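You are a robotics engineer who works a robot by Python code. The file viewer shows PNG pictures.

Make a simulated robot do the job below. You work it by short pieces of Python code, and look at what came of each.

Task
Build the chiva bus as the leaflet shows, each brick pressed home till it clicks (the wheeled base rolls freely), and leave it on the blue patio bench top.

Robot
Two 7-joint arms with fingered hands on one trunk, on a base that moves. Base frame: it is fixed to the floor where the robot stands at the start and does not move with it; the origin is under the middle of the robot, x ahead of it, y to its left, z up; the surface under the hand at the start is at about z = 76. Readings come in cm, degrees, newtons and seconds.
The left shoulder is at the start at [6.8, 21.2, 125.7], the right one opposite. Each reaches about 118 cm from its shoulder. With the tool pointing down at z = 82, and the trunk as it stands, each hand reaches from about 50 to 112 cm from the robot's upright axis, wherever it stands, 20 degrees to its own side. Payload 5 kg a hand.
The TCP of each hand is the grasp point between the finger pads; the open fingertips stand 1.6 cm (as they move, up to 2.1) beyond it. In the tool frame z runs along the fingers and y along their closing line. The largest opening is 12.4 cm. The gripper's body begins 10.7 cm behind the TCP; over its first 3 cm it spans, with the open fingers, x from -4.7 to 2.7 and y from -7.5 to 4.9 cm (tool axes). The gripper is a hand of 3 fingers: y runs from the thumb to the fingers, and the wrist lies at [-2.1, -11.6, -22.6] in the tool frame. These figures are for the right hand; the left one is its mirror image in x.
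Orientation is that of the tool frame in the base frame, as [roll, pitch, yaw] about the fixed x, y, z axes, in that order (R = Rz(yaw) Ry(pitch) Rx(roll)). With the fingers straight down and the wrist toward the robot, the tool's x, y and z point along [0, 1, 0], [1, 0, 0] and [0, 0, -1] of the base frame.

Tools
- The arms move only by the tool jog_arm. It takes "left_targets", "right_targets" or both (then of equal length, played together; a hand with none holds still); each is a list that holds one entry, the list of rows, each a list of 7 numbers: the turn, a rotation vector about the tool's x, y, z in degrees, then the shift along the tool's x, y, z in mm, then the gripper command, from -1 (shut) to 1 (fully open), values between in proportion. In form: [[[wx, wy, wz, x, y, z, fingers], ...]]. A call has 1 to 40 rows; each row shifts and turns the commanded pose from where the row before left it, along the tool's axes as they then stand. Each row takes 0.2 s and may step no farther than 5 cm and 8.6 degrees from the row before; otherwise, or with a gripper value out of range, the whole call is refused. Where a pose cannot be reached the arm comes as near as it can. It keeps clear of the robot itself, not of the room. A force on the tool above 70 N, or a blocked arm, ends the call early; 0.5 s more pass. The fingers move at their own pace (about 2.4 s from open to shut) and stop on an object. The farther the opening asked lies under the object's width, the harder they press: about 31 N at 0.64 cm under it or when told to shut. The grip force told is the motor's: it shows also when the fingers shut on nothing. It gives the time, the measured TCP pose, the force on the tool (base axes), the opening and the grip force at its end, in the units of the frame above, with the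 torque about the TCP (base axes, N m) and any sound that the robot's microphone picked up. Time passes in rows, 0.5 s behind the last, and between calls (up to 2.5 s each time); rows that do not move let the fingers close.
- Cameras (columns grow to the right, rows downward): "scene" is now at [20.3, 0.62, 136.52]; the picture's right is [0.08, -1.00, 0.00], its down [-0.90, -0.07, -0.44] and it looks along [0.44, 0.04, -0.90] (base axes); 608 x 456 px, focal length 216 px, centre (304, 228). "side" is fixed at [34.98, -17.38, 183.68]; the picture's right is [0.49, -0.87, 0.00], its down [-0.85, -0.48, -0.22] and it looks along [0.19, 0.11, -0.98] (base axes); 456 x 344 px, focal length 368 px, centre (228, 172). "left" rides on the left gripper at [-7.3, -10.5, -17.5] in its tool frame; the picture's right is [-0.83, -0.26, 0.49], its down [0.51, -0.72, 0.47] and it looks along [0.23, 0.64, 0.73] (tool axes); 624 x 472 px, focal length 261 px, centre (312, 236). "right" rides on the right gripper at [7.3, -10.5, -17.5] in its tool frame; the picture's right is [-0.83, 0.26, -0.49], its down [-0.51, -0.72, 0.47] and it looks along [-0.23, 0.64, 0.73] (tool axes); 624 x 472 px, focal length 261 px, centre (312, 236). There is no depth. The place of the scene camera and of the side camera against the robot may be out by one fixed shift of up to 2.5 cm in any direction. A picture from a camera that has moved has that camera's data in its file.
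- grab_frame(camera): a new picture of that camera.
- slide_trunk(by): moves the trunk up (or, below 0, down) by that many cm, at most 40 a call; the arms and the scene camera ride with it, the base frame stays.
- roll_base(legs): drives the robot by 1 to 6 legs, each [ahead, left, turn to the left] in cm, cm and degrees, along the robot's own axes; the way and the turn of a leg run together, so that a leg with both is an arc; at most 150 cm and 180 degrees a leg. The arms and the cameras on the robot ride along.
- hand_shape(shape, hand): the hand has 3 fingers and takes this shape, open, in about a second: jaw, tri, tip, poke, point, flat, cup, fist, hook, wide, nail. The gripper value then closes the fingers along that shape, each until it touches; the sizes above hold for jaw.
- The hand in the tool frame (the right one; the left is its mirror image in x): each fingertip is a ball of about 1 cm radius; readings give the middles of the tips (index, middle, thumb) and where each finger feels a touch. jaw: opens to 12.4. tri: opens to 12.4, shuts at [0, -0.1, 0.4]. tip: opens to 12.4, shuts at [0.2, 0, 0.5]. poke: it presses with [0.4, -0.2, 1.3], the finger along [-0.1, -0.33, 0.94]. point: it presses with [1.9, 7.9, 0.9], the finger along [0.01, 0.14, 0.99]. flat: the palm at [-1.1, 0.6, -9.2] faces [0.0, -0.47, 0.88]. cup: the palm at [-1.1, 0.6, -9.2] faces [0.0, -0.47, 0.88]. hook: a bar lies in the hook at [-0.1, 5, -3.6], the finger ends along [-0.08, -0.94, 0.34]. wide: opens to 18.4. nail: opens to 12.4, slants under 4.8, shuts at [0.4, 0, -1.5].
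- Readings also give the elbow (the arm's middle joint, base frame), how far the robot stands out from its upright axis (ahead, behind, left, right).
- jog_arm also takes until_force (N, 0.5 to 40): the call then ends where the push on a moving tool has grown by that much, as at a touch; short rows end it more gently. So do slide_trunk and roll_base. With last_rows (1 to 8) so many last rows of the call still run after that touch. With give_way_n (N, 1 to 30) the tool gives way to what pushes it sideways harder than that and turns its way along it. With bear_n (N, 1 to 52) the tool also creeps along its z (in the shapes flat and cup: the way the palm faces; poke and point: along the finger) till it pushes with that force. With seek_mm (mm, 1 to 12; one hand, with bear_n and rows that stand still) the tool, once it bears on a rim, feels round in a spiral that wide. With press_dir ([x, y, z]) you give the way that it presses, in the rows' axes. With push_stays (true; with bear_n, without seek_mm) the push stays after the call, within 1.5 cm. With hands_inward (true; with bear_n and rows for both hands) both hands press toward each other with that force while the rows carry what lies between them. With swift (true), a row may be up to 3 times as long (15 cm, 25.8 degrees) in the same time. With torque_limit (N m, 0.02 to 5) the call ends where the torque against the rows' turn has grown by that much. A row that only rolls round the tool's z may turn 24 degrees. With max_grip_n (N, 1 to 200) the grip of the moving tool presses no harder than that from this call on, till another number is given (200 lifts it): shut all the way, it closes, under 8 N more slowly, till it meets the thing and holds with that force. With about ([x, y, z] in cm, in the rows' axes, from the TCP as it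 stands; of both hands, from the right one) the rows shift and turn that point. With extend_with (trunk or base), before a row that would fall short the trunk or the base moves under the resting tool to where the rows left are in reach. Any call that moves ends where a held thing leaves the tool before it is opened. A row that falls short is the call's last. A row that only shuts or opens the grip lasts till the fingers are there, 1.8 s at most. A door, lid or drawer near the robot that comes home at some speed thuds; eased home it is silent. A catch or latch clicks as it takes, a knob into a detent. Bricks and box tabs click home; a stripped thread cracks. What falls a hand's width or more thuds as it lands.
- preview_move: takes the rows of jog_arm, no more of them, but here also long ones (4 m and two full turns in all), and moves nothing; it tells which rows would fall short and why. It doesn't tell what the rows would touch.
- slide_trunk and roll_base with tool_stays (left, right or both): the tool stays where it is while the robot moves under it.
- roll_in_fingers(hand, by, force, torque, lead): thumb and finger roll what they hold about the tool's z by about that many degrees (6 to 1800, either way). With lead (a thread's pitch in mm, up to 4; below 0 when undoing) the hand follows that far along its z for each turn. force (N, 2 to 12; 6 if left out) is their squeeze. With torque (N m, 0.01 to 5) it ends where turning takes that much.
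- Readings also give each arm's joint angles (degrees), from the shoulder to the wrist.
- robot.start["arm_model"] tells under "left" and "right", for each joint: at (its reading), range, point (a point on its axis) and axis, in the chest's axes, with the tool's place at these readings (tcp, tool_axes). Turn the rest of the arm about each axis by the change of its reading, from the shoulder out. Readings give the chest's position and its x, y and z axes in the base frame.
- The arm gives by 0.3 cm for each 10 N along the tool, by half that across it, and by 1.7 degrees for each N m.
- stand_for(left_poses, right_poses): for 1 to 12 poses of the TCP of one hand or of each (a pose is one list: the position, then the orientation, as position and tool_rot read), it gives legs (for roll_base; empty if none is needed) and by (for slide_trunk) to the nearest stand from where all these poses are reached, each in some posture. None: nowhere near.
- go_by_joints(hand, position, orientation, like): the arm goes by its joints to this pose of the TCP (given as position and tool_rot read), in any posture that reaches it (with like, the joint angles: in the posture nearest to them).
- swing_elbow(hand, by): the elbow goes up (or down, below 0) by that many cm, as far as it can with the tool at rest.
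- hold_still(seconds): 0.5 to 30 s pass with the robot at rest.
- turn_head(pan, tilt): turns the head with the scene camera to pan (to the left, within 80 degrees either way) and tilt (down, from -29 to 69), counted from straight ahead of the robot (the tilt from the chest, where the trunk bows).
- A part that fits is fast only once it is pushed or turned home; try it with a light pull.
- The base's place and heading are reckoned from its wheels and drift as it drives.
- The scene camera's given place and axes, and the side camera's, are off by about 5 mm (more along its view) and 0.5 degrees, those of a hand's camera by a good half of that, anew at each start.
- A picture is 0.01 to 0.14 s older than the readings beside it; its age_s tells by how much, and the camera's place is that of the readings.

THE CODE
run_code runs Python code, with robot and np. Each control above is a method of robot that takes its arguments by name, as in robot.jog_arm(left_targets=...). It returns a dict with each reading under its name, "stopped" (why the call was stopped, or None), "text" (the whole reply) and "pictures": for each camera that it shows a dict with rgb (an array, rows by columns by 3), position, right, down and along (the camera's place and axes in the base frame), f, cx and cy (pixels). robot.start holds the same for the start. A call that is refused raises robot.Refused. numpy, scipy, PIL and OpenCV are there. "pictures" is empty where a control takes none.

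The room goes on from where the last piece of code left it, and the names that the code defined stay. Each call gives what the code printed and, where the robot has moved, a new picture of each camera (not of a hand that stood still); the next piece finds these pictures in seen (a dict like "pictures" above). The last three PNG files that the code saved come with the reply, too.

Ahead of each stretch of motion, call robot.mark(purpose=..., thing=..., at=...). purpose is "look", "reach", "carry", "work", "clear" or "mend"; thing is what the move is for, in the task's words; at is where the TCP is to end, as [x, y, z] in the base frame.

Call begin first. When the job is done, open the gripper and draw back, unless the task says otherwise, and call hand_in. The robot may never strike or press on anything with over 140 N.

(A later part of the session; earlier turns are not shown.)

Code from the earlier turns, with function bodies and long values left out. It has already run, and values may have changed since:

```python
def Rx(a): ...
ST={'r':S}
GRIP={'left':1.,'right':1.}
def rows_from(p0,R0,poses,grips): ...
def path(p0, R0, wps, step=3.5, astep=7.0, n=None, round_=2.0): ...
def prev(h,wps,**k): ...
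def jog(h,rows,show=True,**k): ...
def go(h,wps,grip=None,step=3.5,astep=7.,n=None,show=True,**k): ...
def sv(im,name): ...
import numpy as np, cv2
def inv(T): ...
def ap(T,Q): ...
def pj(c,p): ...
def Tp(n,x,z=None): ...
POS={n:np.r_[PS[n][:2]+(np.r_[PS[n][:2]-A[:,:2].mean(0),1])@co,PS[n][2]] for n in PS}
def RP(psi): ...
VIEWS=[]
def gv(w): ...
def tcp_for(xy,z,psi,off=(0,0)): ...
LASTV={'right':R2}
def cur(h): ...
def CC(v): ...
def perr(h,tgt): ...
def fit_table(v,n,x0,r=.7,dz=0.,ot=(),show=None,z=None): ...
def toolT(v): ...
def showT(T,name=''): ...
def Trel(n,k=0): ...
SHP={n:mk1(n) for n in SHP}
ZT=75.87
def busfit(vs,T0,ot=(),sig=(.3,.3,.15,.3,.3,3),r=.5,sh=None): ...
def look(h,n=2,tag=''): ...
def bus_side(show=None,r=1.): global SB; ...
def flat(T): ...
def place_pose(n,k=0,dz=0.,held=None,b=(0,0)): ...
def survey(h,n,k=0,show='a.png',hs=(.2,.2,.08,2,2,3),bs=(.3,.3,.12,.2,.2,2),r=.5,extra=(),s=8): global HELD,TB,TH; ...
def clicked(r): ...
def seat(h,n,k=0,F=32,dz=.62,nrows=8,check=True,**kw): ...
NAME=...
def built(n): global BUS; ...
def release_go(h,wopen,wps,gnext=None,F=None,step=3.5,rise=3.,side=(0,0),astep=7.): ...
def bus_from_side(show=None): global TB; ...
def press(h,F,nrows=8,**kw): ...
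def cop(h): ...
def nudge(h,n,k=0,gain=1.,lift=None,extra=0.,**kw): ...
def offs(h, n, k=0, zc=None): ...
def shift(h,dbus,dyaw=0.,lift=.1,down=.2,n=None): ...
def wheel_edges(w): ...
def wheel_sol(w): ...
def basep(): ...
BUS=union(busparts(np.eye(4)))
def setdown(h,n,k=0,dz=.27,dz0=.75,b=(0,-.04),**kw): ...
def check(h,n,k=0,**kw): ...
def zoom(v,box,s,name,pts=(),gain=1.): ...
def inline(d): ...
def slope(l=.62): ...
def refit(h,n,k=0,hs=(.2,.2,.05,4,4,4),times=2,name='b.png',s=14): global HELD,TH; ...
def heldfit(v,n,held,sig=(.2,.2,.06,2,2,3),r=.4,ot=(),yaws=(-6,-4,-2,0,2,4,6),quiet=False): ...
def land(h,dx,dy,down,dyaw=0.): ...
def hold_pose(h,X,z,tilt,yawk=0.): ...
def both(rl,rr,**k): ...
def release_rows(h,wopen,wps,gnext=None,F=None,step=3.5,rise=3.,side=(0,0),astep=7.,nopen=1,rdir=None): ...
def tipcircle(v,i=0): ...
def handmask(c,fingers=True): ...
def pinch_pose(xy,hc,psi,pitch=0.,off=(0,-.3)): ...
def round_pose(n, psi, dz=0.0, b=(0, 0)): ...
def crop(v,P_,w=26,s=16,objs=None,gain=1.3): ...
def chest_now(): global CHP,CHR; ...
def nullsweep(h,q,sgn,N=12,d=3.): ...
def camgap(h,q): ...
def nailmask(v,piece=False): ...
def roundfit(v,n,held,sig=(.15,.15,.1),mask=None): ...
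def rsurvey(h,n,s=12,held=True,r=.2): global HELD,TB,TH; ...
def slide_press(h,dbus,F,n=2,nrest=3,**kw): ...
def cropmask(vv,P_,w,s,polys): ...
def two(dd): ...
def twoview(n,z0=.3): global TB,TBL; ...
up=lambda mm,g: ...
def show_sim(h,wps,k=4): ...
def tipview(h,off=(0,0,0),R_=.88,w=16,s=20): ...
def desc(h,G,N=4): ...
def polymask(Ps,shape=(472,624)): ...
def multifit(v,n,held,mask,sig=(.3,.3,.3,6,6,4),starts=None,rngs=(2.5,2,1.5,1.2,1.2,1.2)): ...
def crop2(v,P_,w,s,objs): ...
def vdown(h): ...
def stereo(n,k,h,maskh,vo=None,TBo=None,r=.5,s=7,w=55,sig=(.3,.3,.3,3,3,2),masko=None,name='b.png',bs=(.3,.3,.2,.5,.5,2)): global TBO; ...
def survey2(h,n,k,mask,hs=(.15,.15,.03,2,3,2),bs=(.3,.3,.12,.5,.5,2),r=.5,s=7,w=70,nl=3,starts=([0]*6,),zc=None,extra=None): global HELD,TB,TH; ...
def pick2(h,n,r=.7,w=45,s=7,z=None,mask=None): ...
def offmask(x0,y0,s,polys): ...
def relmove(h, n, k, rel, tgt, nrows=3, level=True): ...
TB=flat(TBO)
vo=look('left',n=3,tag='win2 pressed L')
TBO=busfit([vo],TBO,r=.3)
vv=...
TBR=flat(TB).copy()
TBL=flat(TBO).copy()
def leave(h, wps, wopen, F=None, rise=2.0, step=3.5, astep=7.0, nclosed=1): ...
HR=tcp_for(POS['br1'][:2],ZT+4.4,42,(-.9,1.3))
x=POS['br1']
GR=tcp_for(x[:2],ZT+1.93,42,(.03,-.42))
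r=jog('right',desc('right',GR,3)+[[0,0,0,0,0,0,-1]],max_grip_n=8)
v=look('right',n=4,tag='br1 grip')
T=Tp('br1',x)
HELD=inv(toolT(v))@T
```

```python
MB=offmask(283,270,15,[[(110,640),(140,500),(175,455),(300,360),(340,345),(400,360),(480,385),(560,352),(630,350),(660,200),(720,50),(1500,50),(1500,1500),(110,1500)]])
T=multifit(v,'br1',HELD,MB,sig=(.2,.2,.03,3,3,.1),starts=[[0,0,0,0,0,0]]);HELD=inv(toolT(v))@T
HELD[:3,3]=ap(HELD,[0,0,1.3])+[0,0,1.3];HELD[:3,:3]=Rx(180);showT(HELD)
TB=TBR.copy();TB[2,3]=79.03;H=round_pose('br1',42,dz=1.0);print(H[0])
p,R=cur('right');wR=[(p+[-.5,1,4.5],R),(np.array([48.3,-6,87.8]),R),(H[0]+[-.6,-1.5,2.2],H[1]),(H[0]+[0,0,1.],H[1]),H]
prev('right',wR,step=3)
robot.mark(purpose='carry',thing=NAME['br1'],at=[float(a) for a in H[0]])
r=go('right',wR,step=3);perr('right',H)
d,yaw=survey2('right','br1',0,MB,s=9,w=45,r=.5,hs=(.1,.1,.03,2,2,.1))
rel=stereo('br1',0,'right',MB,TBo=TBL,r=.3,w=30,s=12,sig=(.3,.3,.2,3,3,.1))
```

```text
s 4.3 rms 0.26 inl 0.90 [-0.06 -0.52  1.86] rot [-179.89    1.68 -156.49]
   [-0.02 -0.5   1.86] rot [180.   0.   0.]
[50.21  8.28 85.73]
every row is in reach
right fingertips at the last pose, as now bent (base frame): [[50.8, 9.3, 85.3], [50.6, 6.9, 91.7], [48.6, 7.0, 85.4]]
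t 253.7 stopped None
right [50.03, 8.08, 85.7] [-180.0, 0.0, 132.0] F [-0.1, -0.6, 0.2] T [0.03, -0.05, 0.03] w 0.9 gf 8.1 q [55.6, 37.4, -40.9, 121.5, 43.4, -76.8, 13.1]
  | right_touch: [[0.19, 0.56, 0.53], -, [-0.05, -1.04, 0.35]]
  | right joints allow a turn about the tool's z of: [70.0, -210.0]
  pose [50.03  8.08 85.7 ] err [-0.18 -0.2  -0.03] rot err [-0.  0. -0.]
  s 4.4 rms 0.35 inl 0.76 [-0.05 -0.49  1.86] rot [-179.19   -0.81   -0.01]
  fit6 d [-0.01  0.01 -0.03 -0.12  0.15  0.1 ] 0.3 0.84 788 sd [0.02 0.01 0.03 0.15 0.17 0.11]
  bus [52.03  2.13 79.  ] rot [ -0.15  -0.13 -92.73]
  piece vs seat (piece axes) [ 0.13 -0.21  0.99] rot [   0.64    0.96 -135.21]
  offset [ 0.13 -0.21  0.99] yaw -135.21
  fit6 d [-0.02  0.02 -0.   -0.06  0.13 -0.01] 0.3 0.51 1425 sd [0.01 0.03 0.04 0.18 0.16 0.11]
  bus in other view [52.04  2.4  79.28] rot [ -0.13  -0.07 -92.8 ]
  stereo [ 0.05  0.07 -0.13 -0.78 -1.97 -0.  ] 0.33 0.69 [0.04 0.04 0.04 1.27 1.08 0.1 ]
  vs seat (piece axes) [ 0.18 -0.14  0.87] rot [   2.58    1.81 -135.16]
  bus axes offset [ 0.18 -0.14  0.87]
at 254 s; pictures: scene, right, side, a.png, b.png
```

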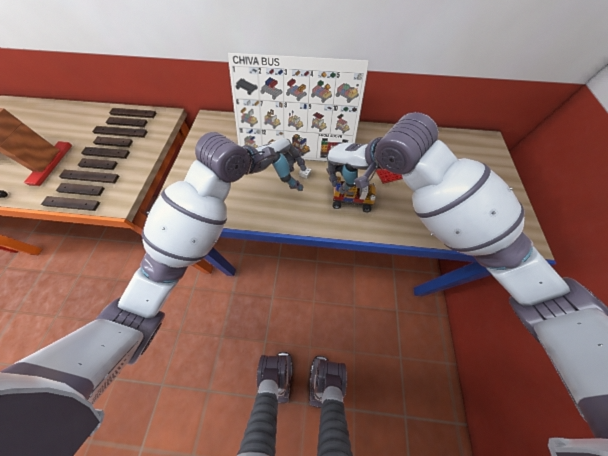

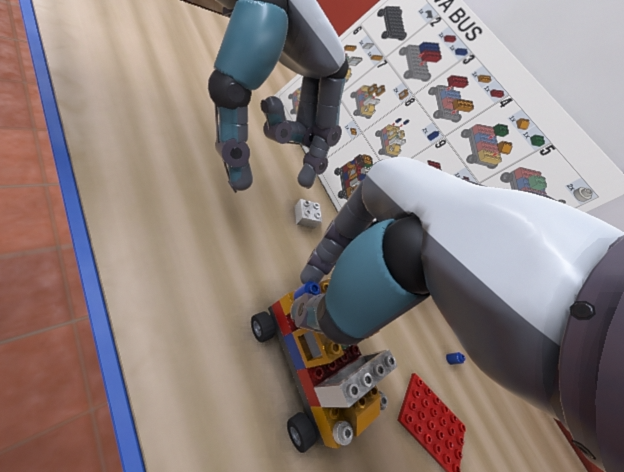

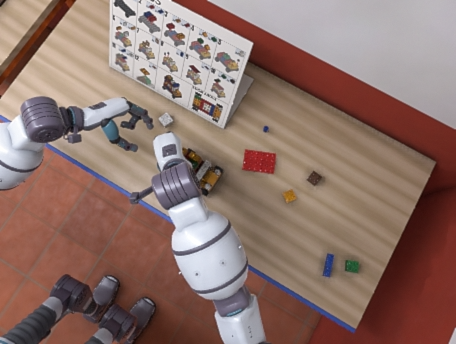

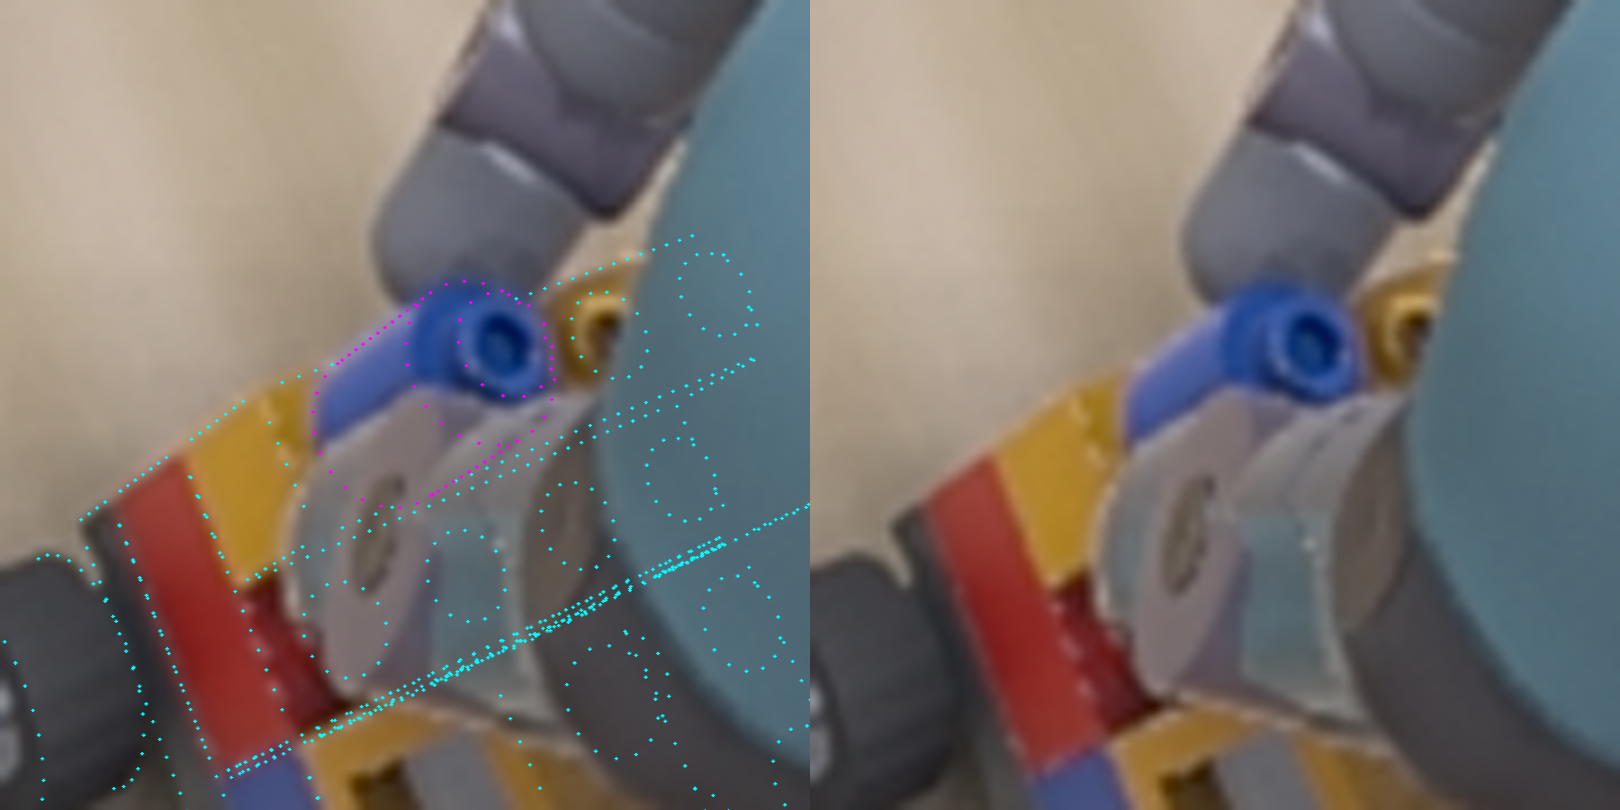

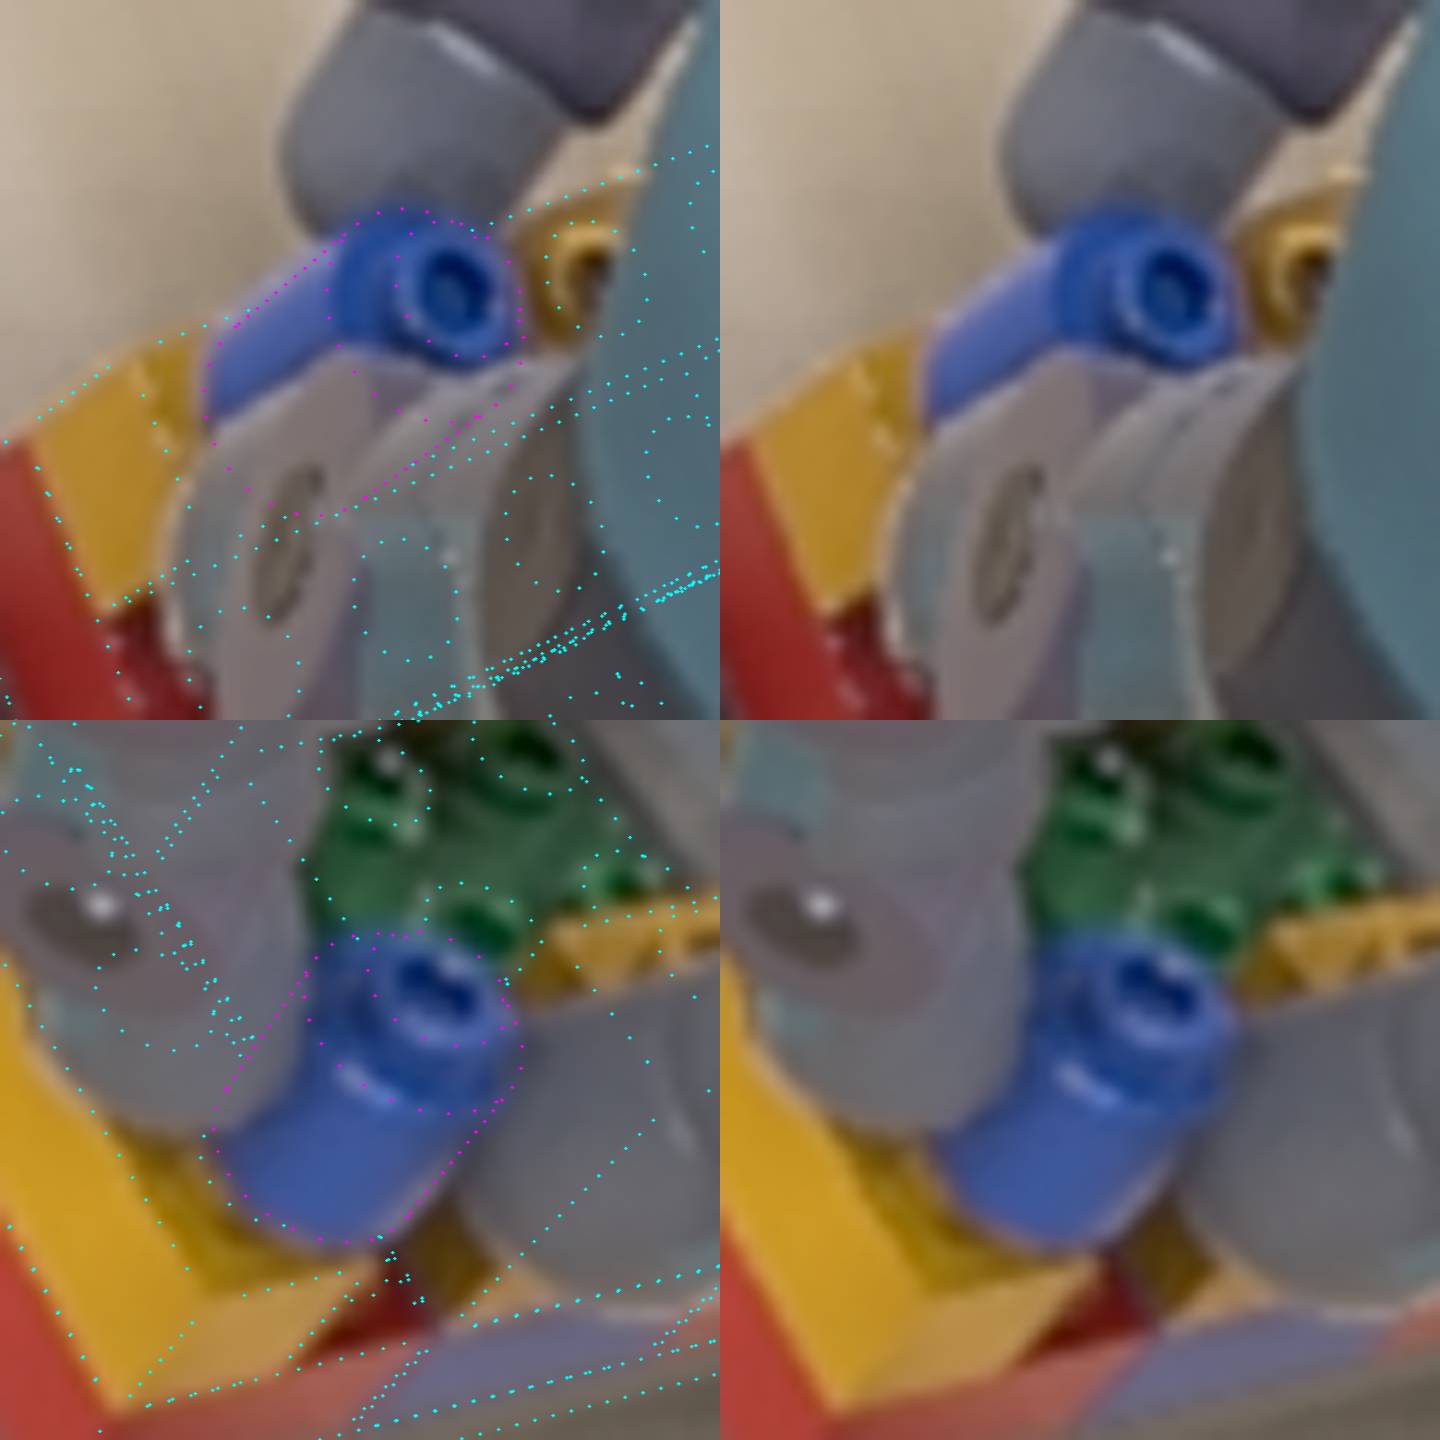

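```python
robot.mark(purpose='work',thing=NAME['br1'],at=[float(a) for a in round_pose('br1',42)[0]])
r=land('right',-.14,.14,.34)
def axis(rel): return np.round(np.degrees(rel[:2,2]),1)
MLo=polymask([[(0,0),(1,0),(0,1)]])
d,yaw=survey2('right','br1',0,MB,s=9,w=45,r=.2,hs=(.1,.1,.03,2,2,.1))
rel=stereo('br1',0,'right',MB,TBo=TBO,r=.1,w=30,s=12,sig=(.3,.3,.2,2,2,.1));print(axis(rel))
```

```text
t 254.6 stopped None
right [50.24, 8.31, 85.5] [179.9, 0.0, 132.0] F [0.2, -0.1, -0.4] T [0.01, 0.03, -0.03] w 0.78 gf 7.9 q [55.7, 37.2, -41.1, 121.1, 43.1, -76.6, 13.0]
  | right_touch: [[0.16, 0.46, 0.63], -, [0.07, -0.96, 0.39]]
  | right joints allow a turn about the tool's z of: [70.0, -210.0]
  s 4.3 rms 0.31 inl 0.81 [-0.04 -0.51  1.86] rot [-179.09   -1.58   -0.01]
  fit6 d [-0.05  0.02 -0.   -0.12  0.11 -0.05] 0.28 0.84 824 sd [0.02 0.01 0.03 0.14 0.17 0.11]
  bus [52.1   2.11 78.99] rot [ -0.1   -0.12 -92.78]
  piece vs seat (piece axes) [-0.04 -0.07  0.79] rot [   0.64    1.76 -135.2 ]
  offset [-0.04 -0.07  0.79] yaw -135.20
  fit6 d [ 0.02  0.02  0.02 -0.06  0.02  0.03] 0.31 0.53 1418 sd [0.01 0.03 0.04 0.19 0.16 0.1 ]
  bus in other view [52.04  2.4  79.29] rot [ -0.14  -0.13 -92.77]
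  stereo [-0.02  0.07 -0.17 -0.66 -0.9  -0.  ] 0.32 0.65 [0.03 0.04 0.04 1.09 1.02 0.1 ]
  vs seat (piece axes) [-0.05 -0.01  0.62] rot [   1.74    1.93 -135.17]
  bus axes offset [-0.05 -0.01  0.62]
[-2.6 -0.1]
at 255 s; pictures: scene, side, a.png, b.png
```

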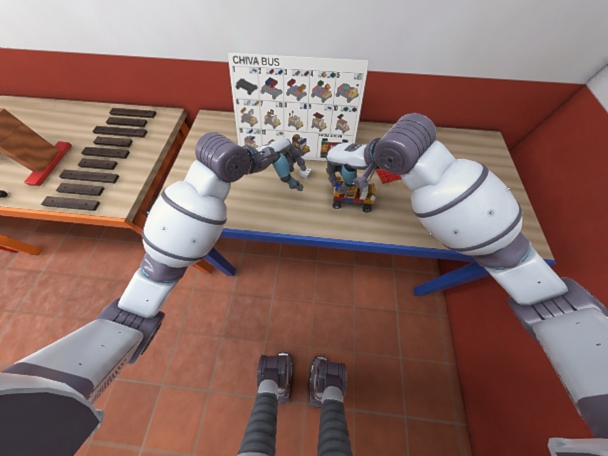

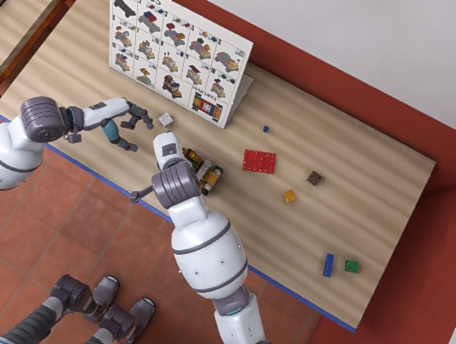

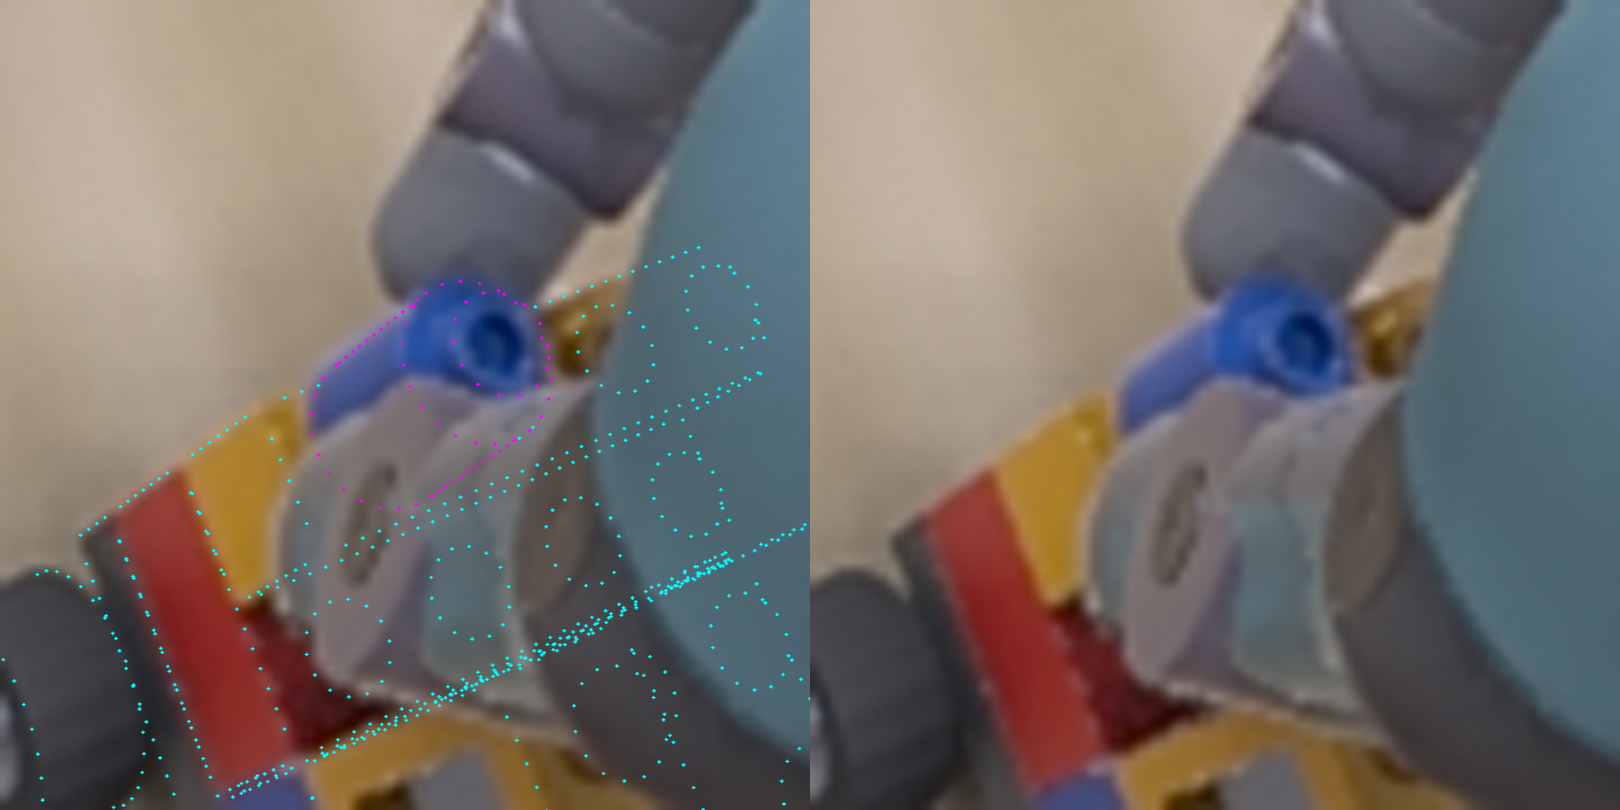

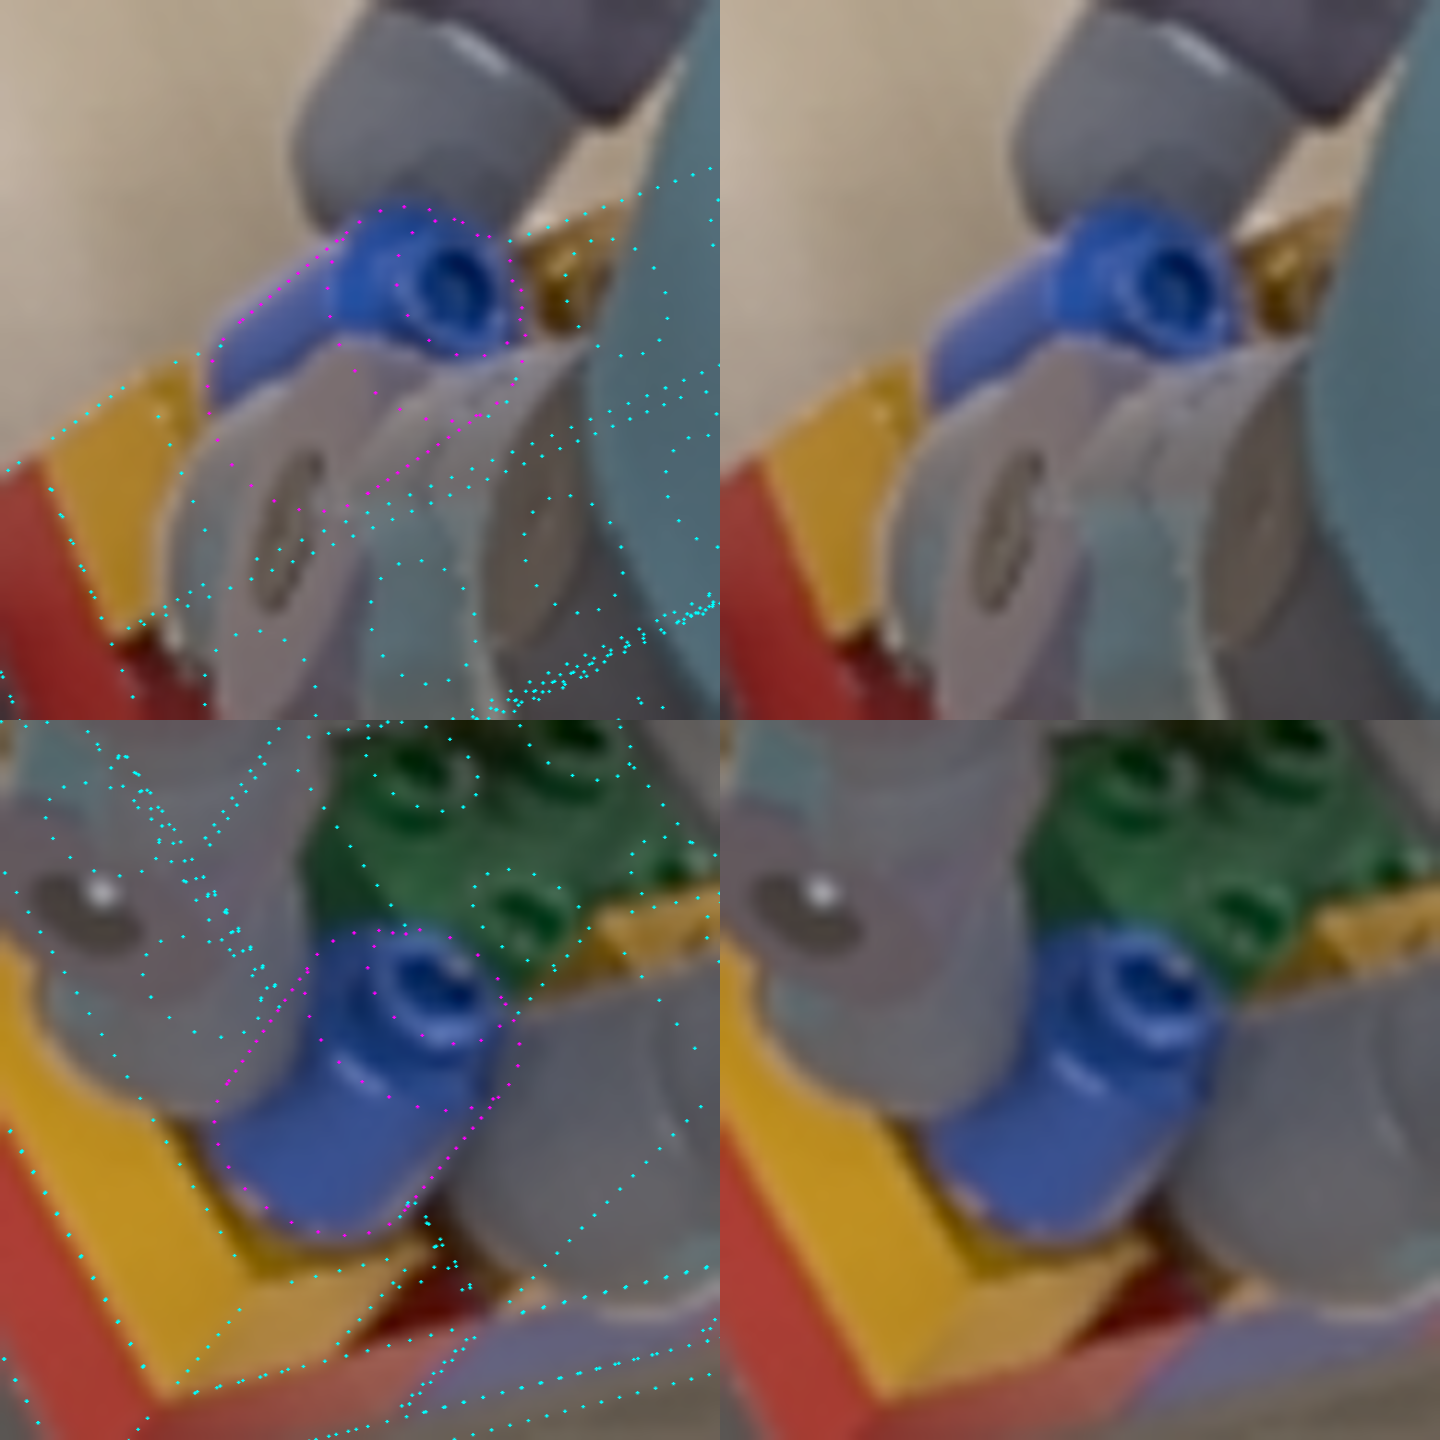

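```python
HELD=inv(toolT(LASTV['right']))@TB@Trel('br1',0)@rel
r=land('right',.08,.01,.36)
d,yaw=survey2('right','br1',0,MB,s=9,w=45,r=.2,hs=(.1,.1,.03,2,2,.1),bs=(.3,.3,.12,1,1.5,2))
rel=stereo('br1',0,'right',MB,TBo=TBO,r=.15,w=30,s=12,sig=(.3,.3,.2,2,2,.1),bs=(.3,.3,.12,1,1.5,2));print(axis(rel))
```

```text
t 255.4 stopped None
right [50.24, 8.36, 85.2] [179.9, 0.0, 132.0] F [0.3, 0.4, 1.2] T [0.0, 0.02, 0.02] w 0.78 gf 8.4 q [55.5, 37.2, -41.1, 121.0, 43.0, -76.3, 12.8]
  | right_touch: [[0.25, 0.54, 0.64], -, [0.04, -0.94, 0.38]]
  | right joints allow a turn about the tool's z of: [70.0, -210.0]
  s 4.4 rms 0.28 inl 0.78 [-0.09 -0.45  2.03] rot [-177.96   -1.83   -0.05]
  fit6 d [-0.06  0.02  0.01 -0.1   0.21  0.04] 0.29 0.84 796 sd [0.02 0.01 0.03 0.15 0.18 0.11]
  bus [52.08  2.33 79.  ] rot [ -0.2   -0.11 -92.74]
  piece vs seat (piece axes) [0.08 0.02 0.33] rot [   1.75    1.98 -135.2 ]
  offset [0.08 0.02 0.33] yaw -135.20
  fit6 d [-0.01  0.03  0.02 -0.13 -0.01 -0.05] 0.3 0.53 1434 sd [0.01 0.03 0.04 0.2  0.17 0.1 ]
  bus in other view [52.04  2.52 79.32] rot [ -0.13  -0.26 -92.82]
  stereo [ 0.01 -0.03  0.02 -0.18 -0.31 -0.  ] 0.31 0.68 [0.03 0.04 0.04 1.07 1.   0.1 ]
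  vs seat (piece axes) [ 0.09 -0.01  0.35] rot [   2.1     2.08 -135.18]
  bus axes offset [ 0.09 -0.01  0.35]
[-3.  0.]
at 256 s; pictures: scene, side, a.png, b.png
```

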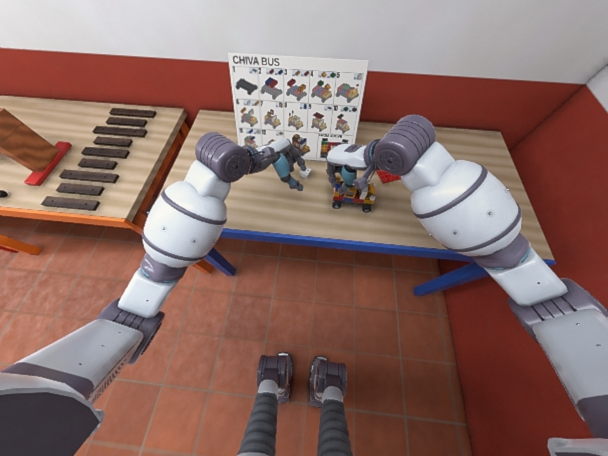

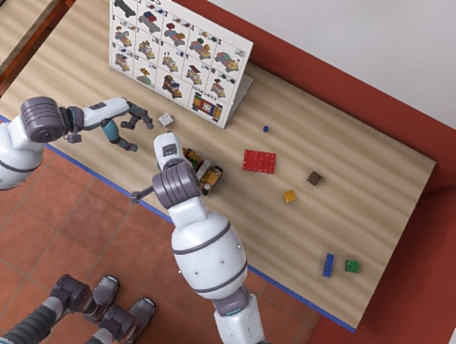

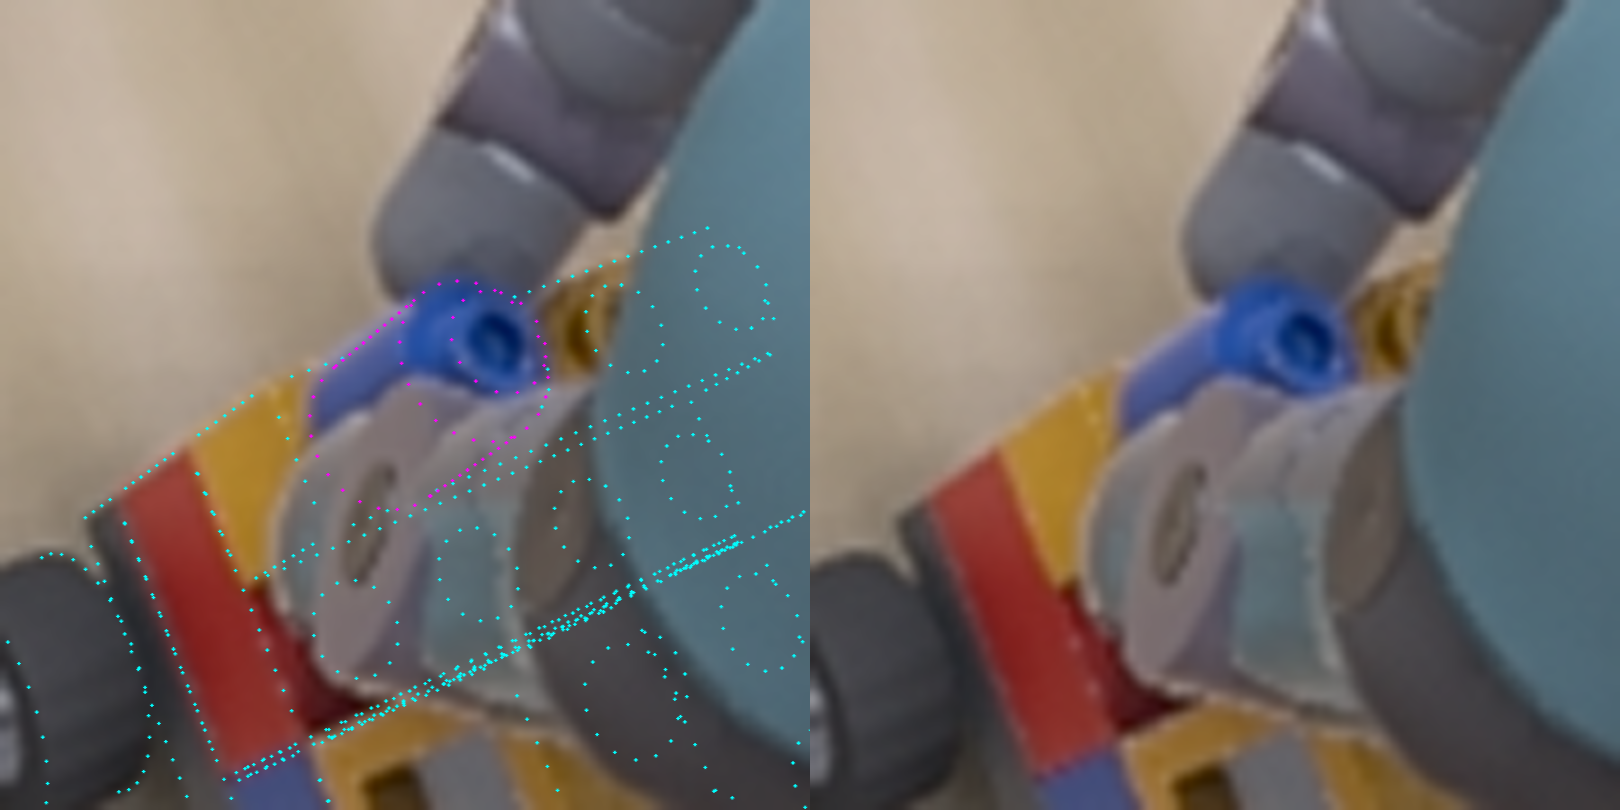

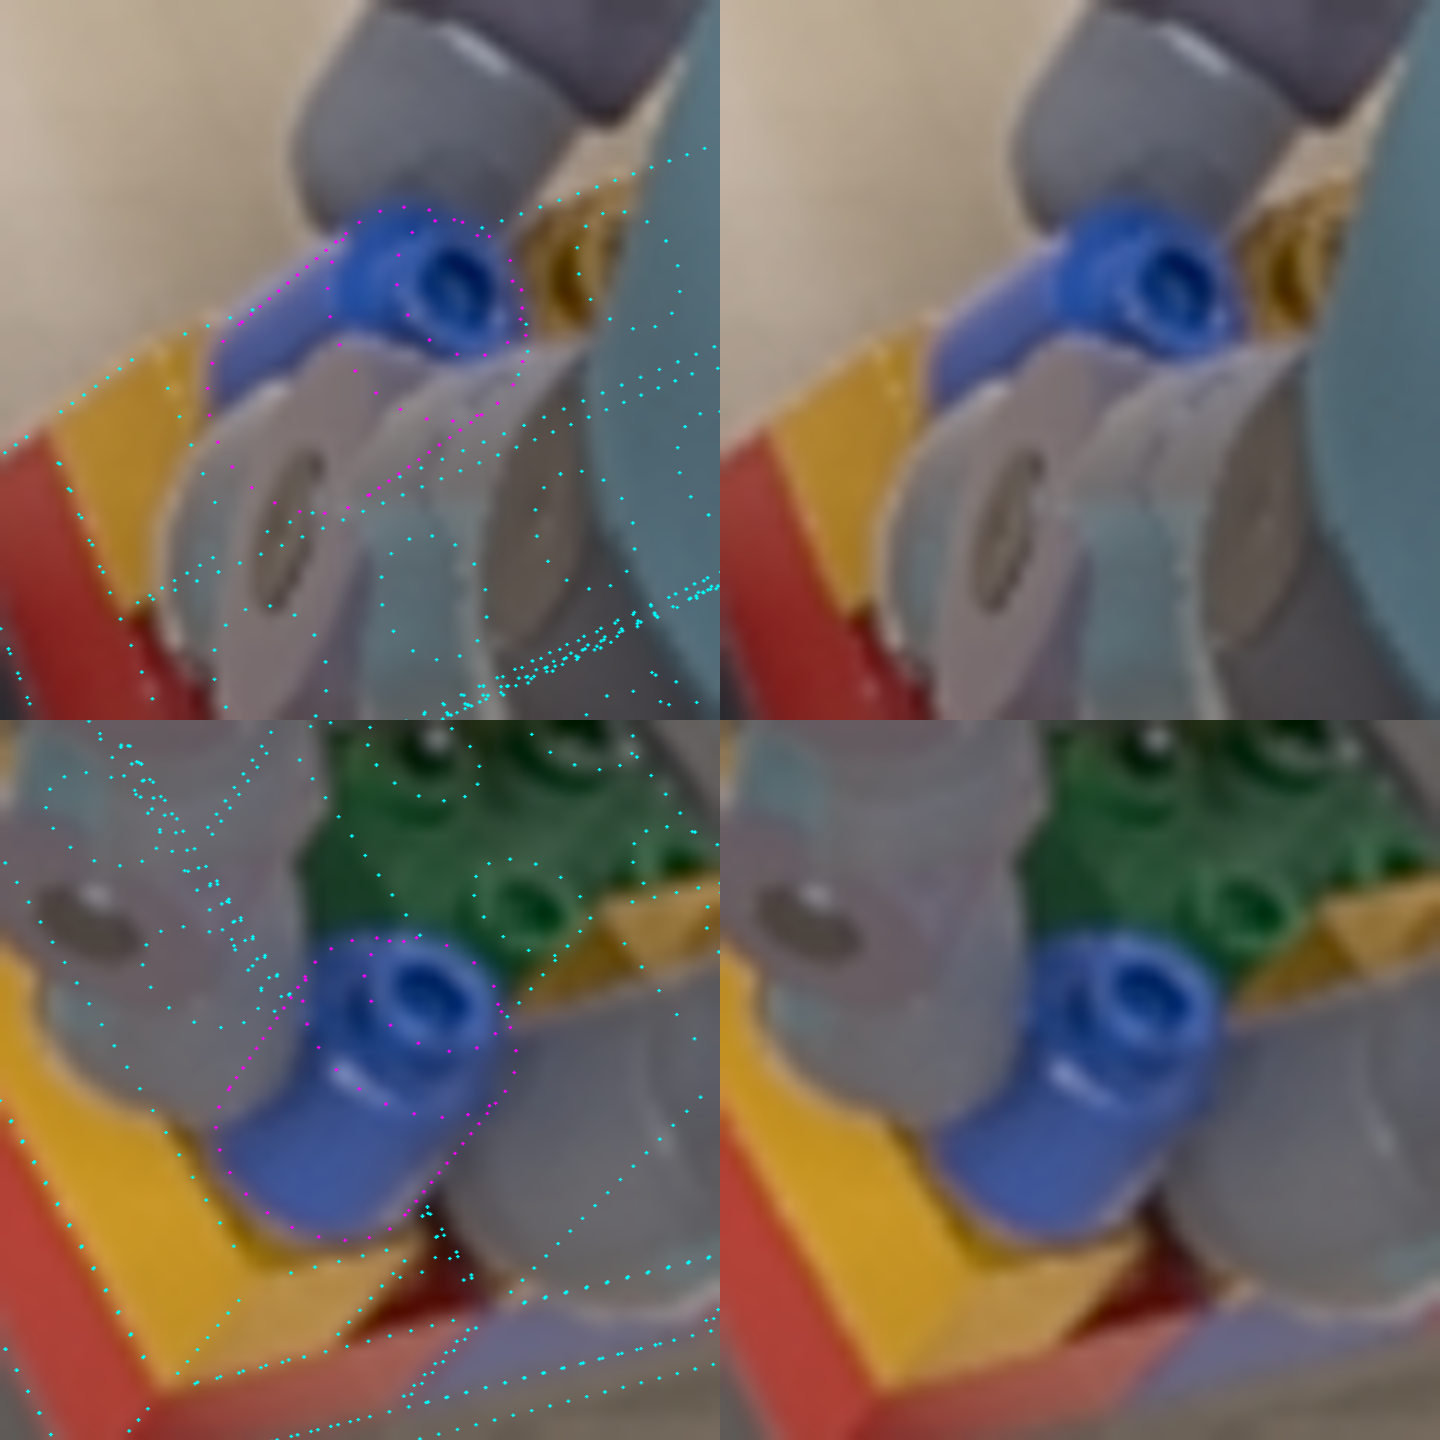

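```python
ok=press('right',5,nrows=6,press_dir=vdown('right'));print(ST['r']['right_mean force'])
d,yaw=survey2('right','br1',0,MB,s=9,w=45,r=.3,hs=(.1,.1,.06,2,2,.1),bs=(.3,.3,.12,1,2.5,2))
rel=stereo('br1',0,'right',MB,TBo=TBO,r=.25,w=30,s=12,sig=(.3,.3,.2,2,2,.1),bs=(.3,.3,.12,1,2.5,2));print(axis(rel))
```

```text
t 257.2 stopped None
right [50.24, 8.32, 84.95] [179.9, 0.0, 132.0] F [-0.7, -1.0, 4.5] T [-0.03, -0.02, 0.04] w 0.85 gf 7.3 q [55.2, 37.2, -41.2, 120.9, 42.8, -76.1, 12.8]
  | right_touch: [[0.17, 0.62, 0.49], -, [-0.05, -1.06, 0.39]]
  | right joints allow a turn about the tool's z of: [70.0, -210.0]
no click
[-0.02, 0.11, 3.17]
  s 4.4 rms 0.35 inl 0.81 [-0.15 -0.42  2.01] rot [-177.07   -2.21   -0.08]
  fit6 d [ 0.01 -0.03  0.03 -0.16  0.05 -0.01] 0.29 0.83 785 sd [0.02 0.01 0.03 0.15 0.18 0.11]
  bus [52.11  2.24 79.04] rot [ -0.04  -0.17 -92.75]
  piece vs seat (piece axes) [0.05 0.03 0.1 ] rot [   2.68    2.28 -135.16]
  offset [0.05 0.03 0.1 ] yaw -135.16
  fit6 d [ 0.01  0.04 -0.01  0.04  0.01  0.05] 0.3 0.52 1436 sd [0.01 0.03 0.04 0.21 0.17 0.11]
  bus in other view [52.04  2.47 79.31] rot [ -0.14  -0.22 -92.77]
  stereo [ 0.03 -0.03  0.04  0.17 -0.77  0.  ] 0.33 0.69 [0.03 0.03 0.04 1.06 0.99 0.1 ]
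  vs seat (piece axes) [0.08 0.   0.15] rot [   3.1     2.95 -135.14]
  bus axes offset [0.08 0.   0.15]
[-4.3  0.1]
at 257 s; pictures: scene, side, a.png, b.png
```

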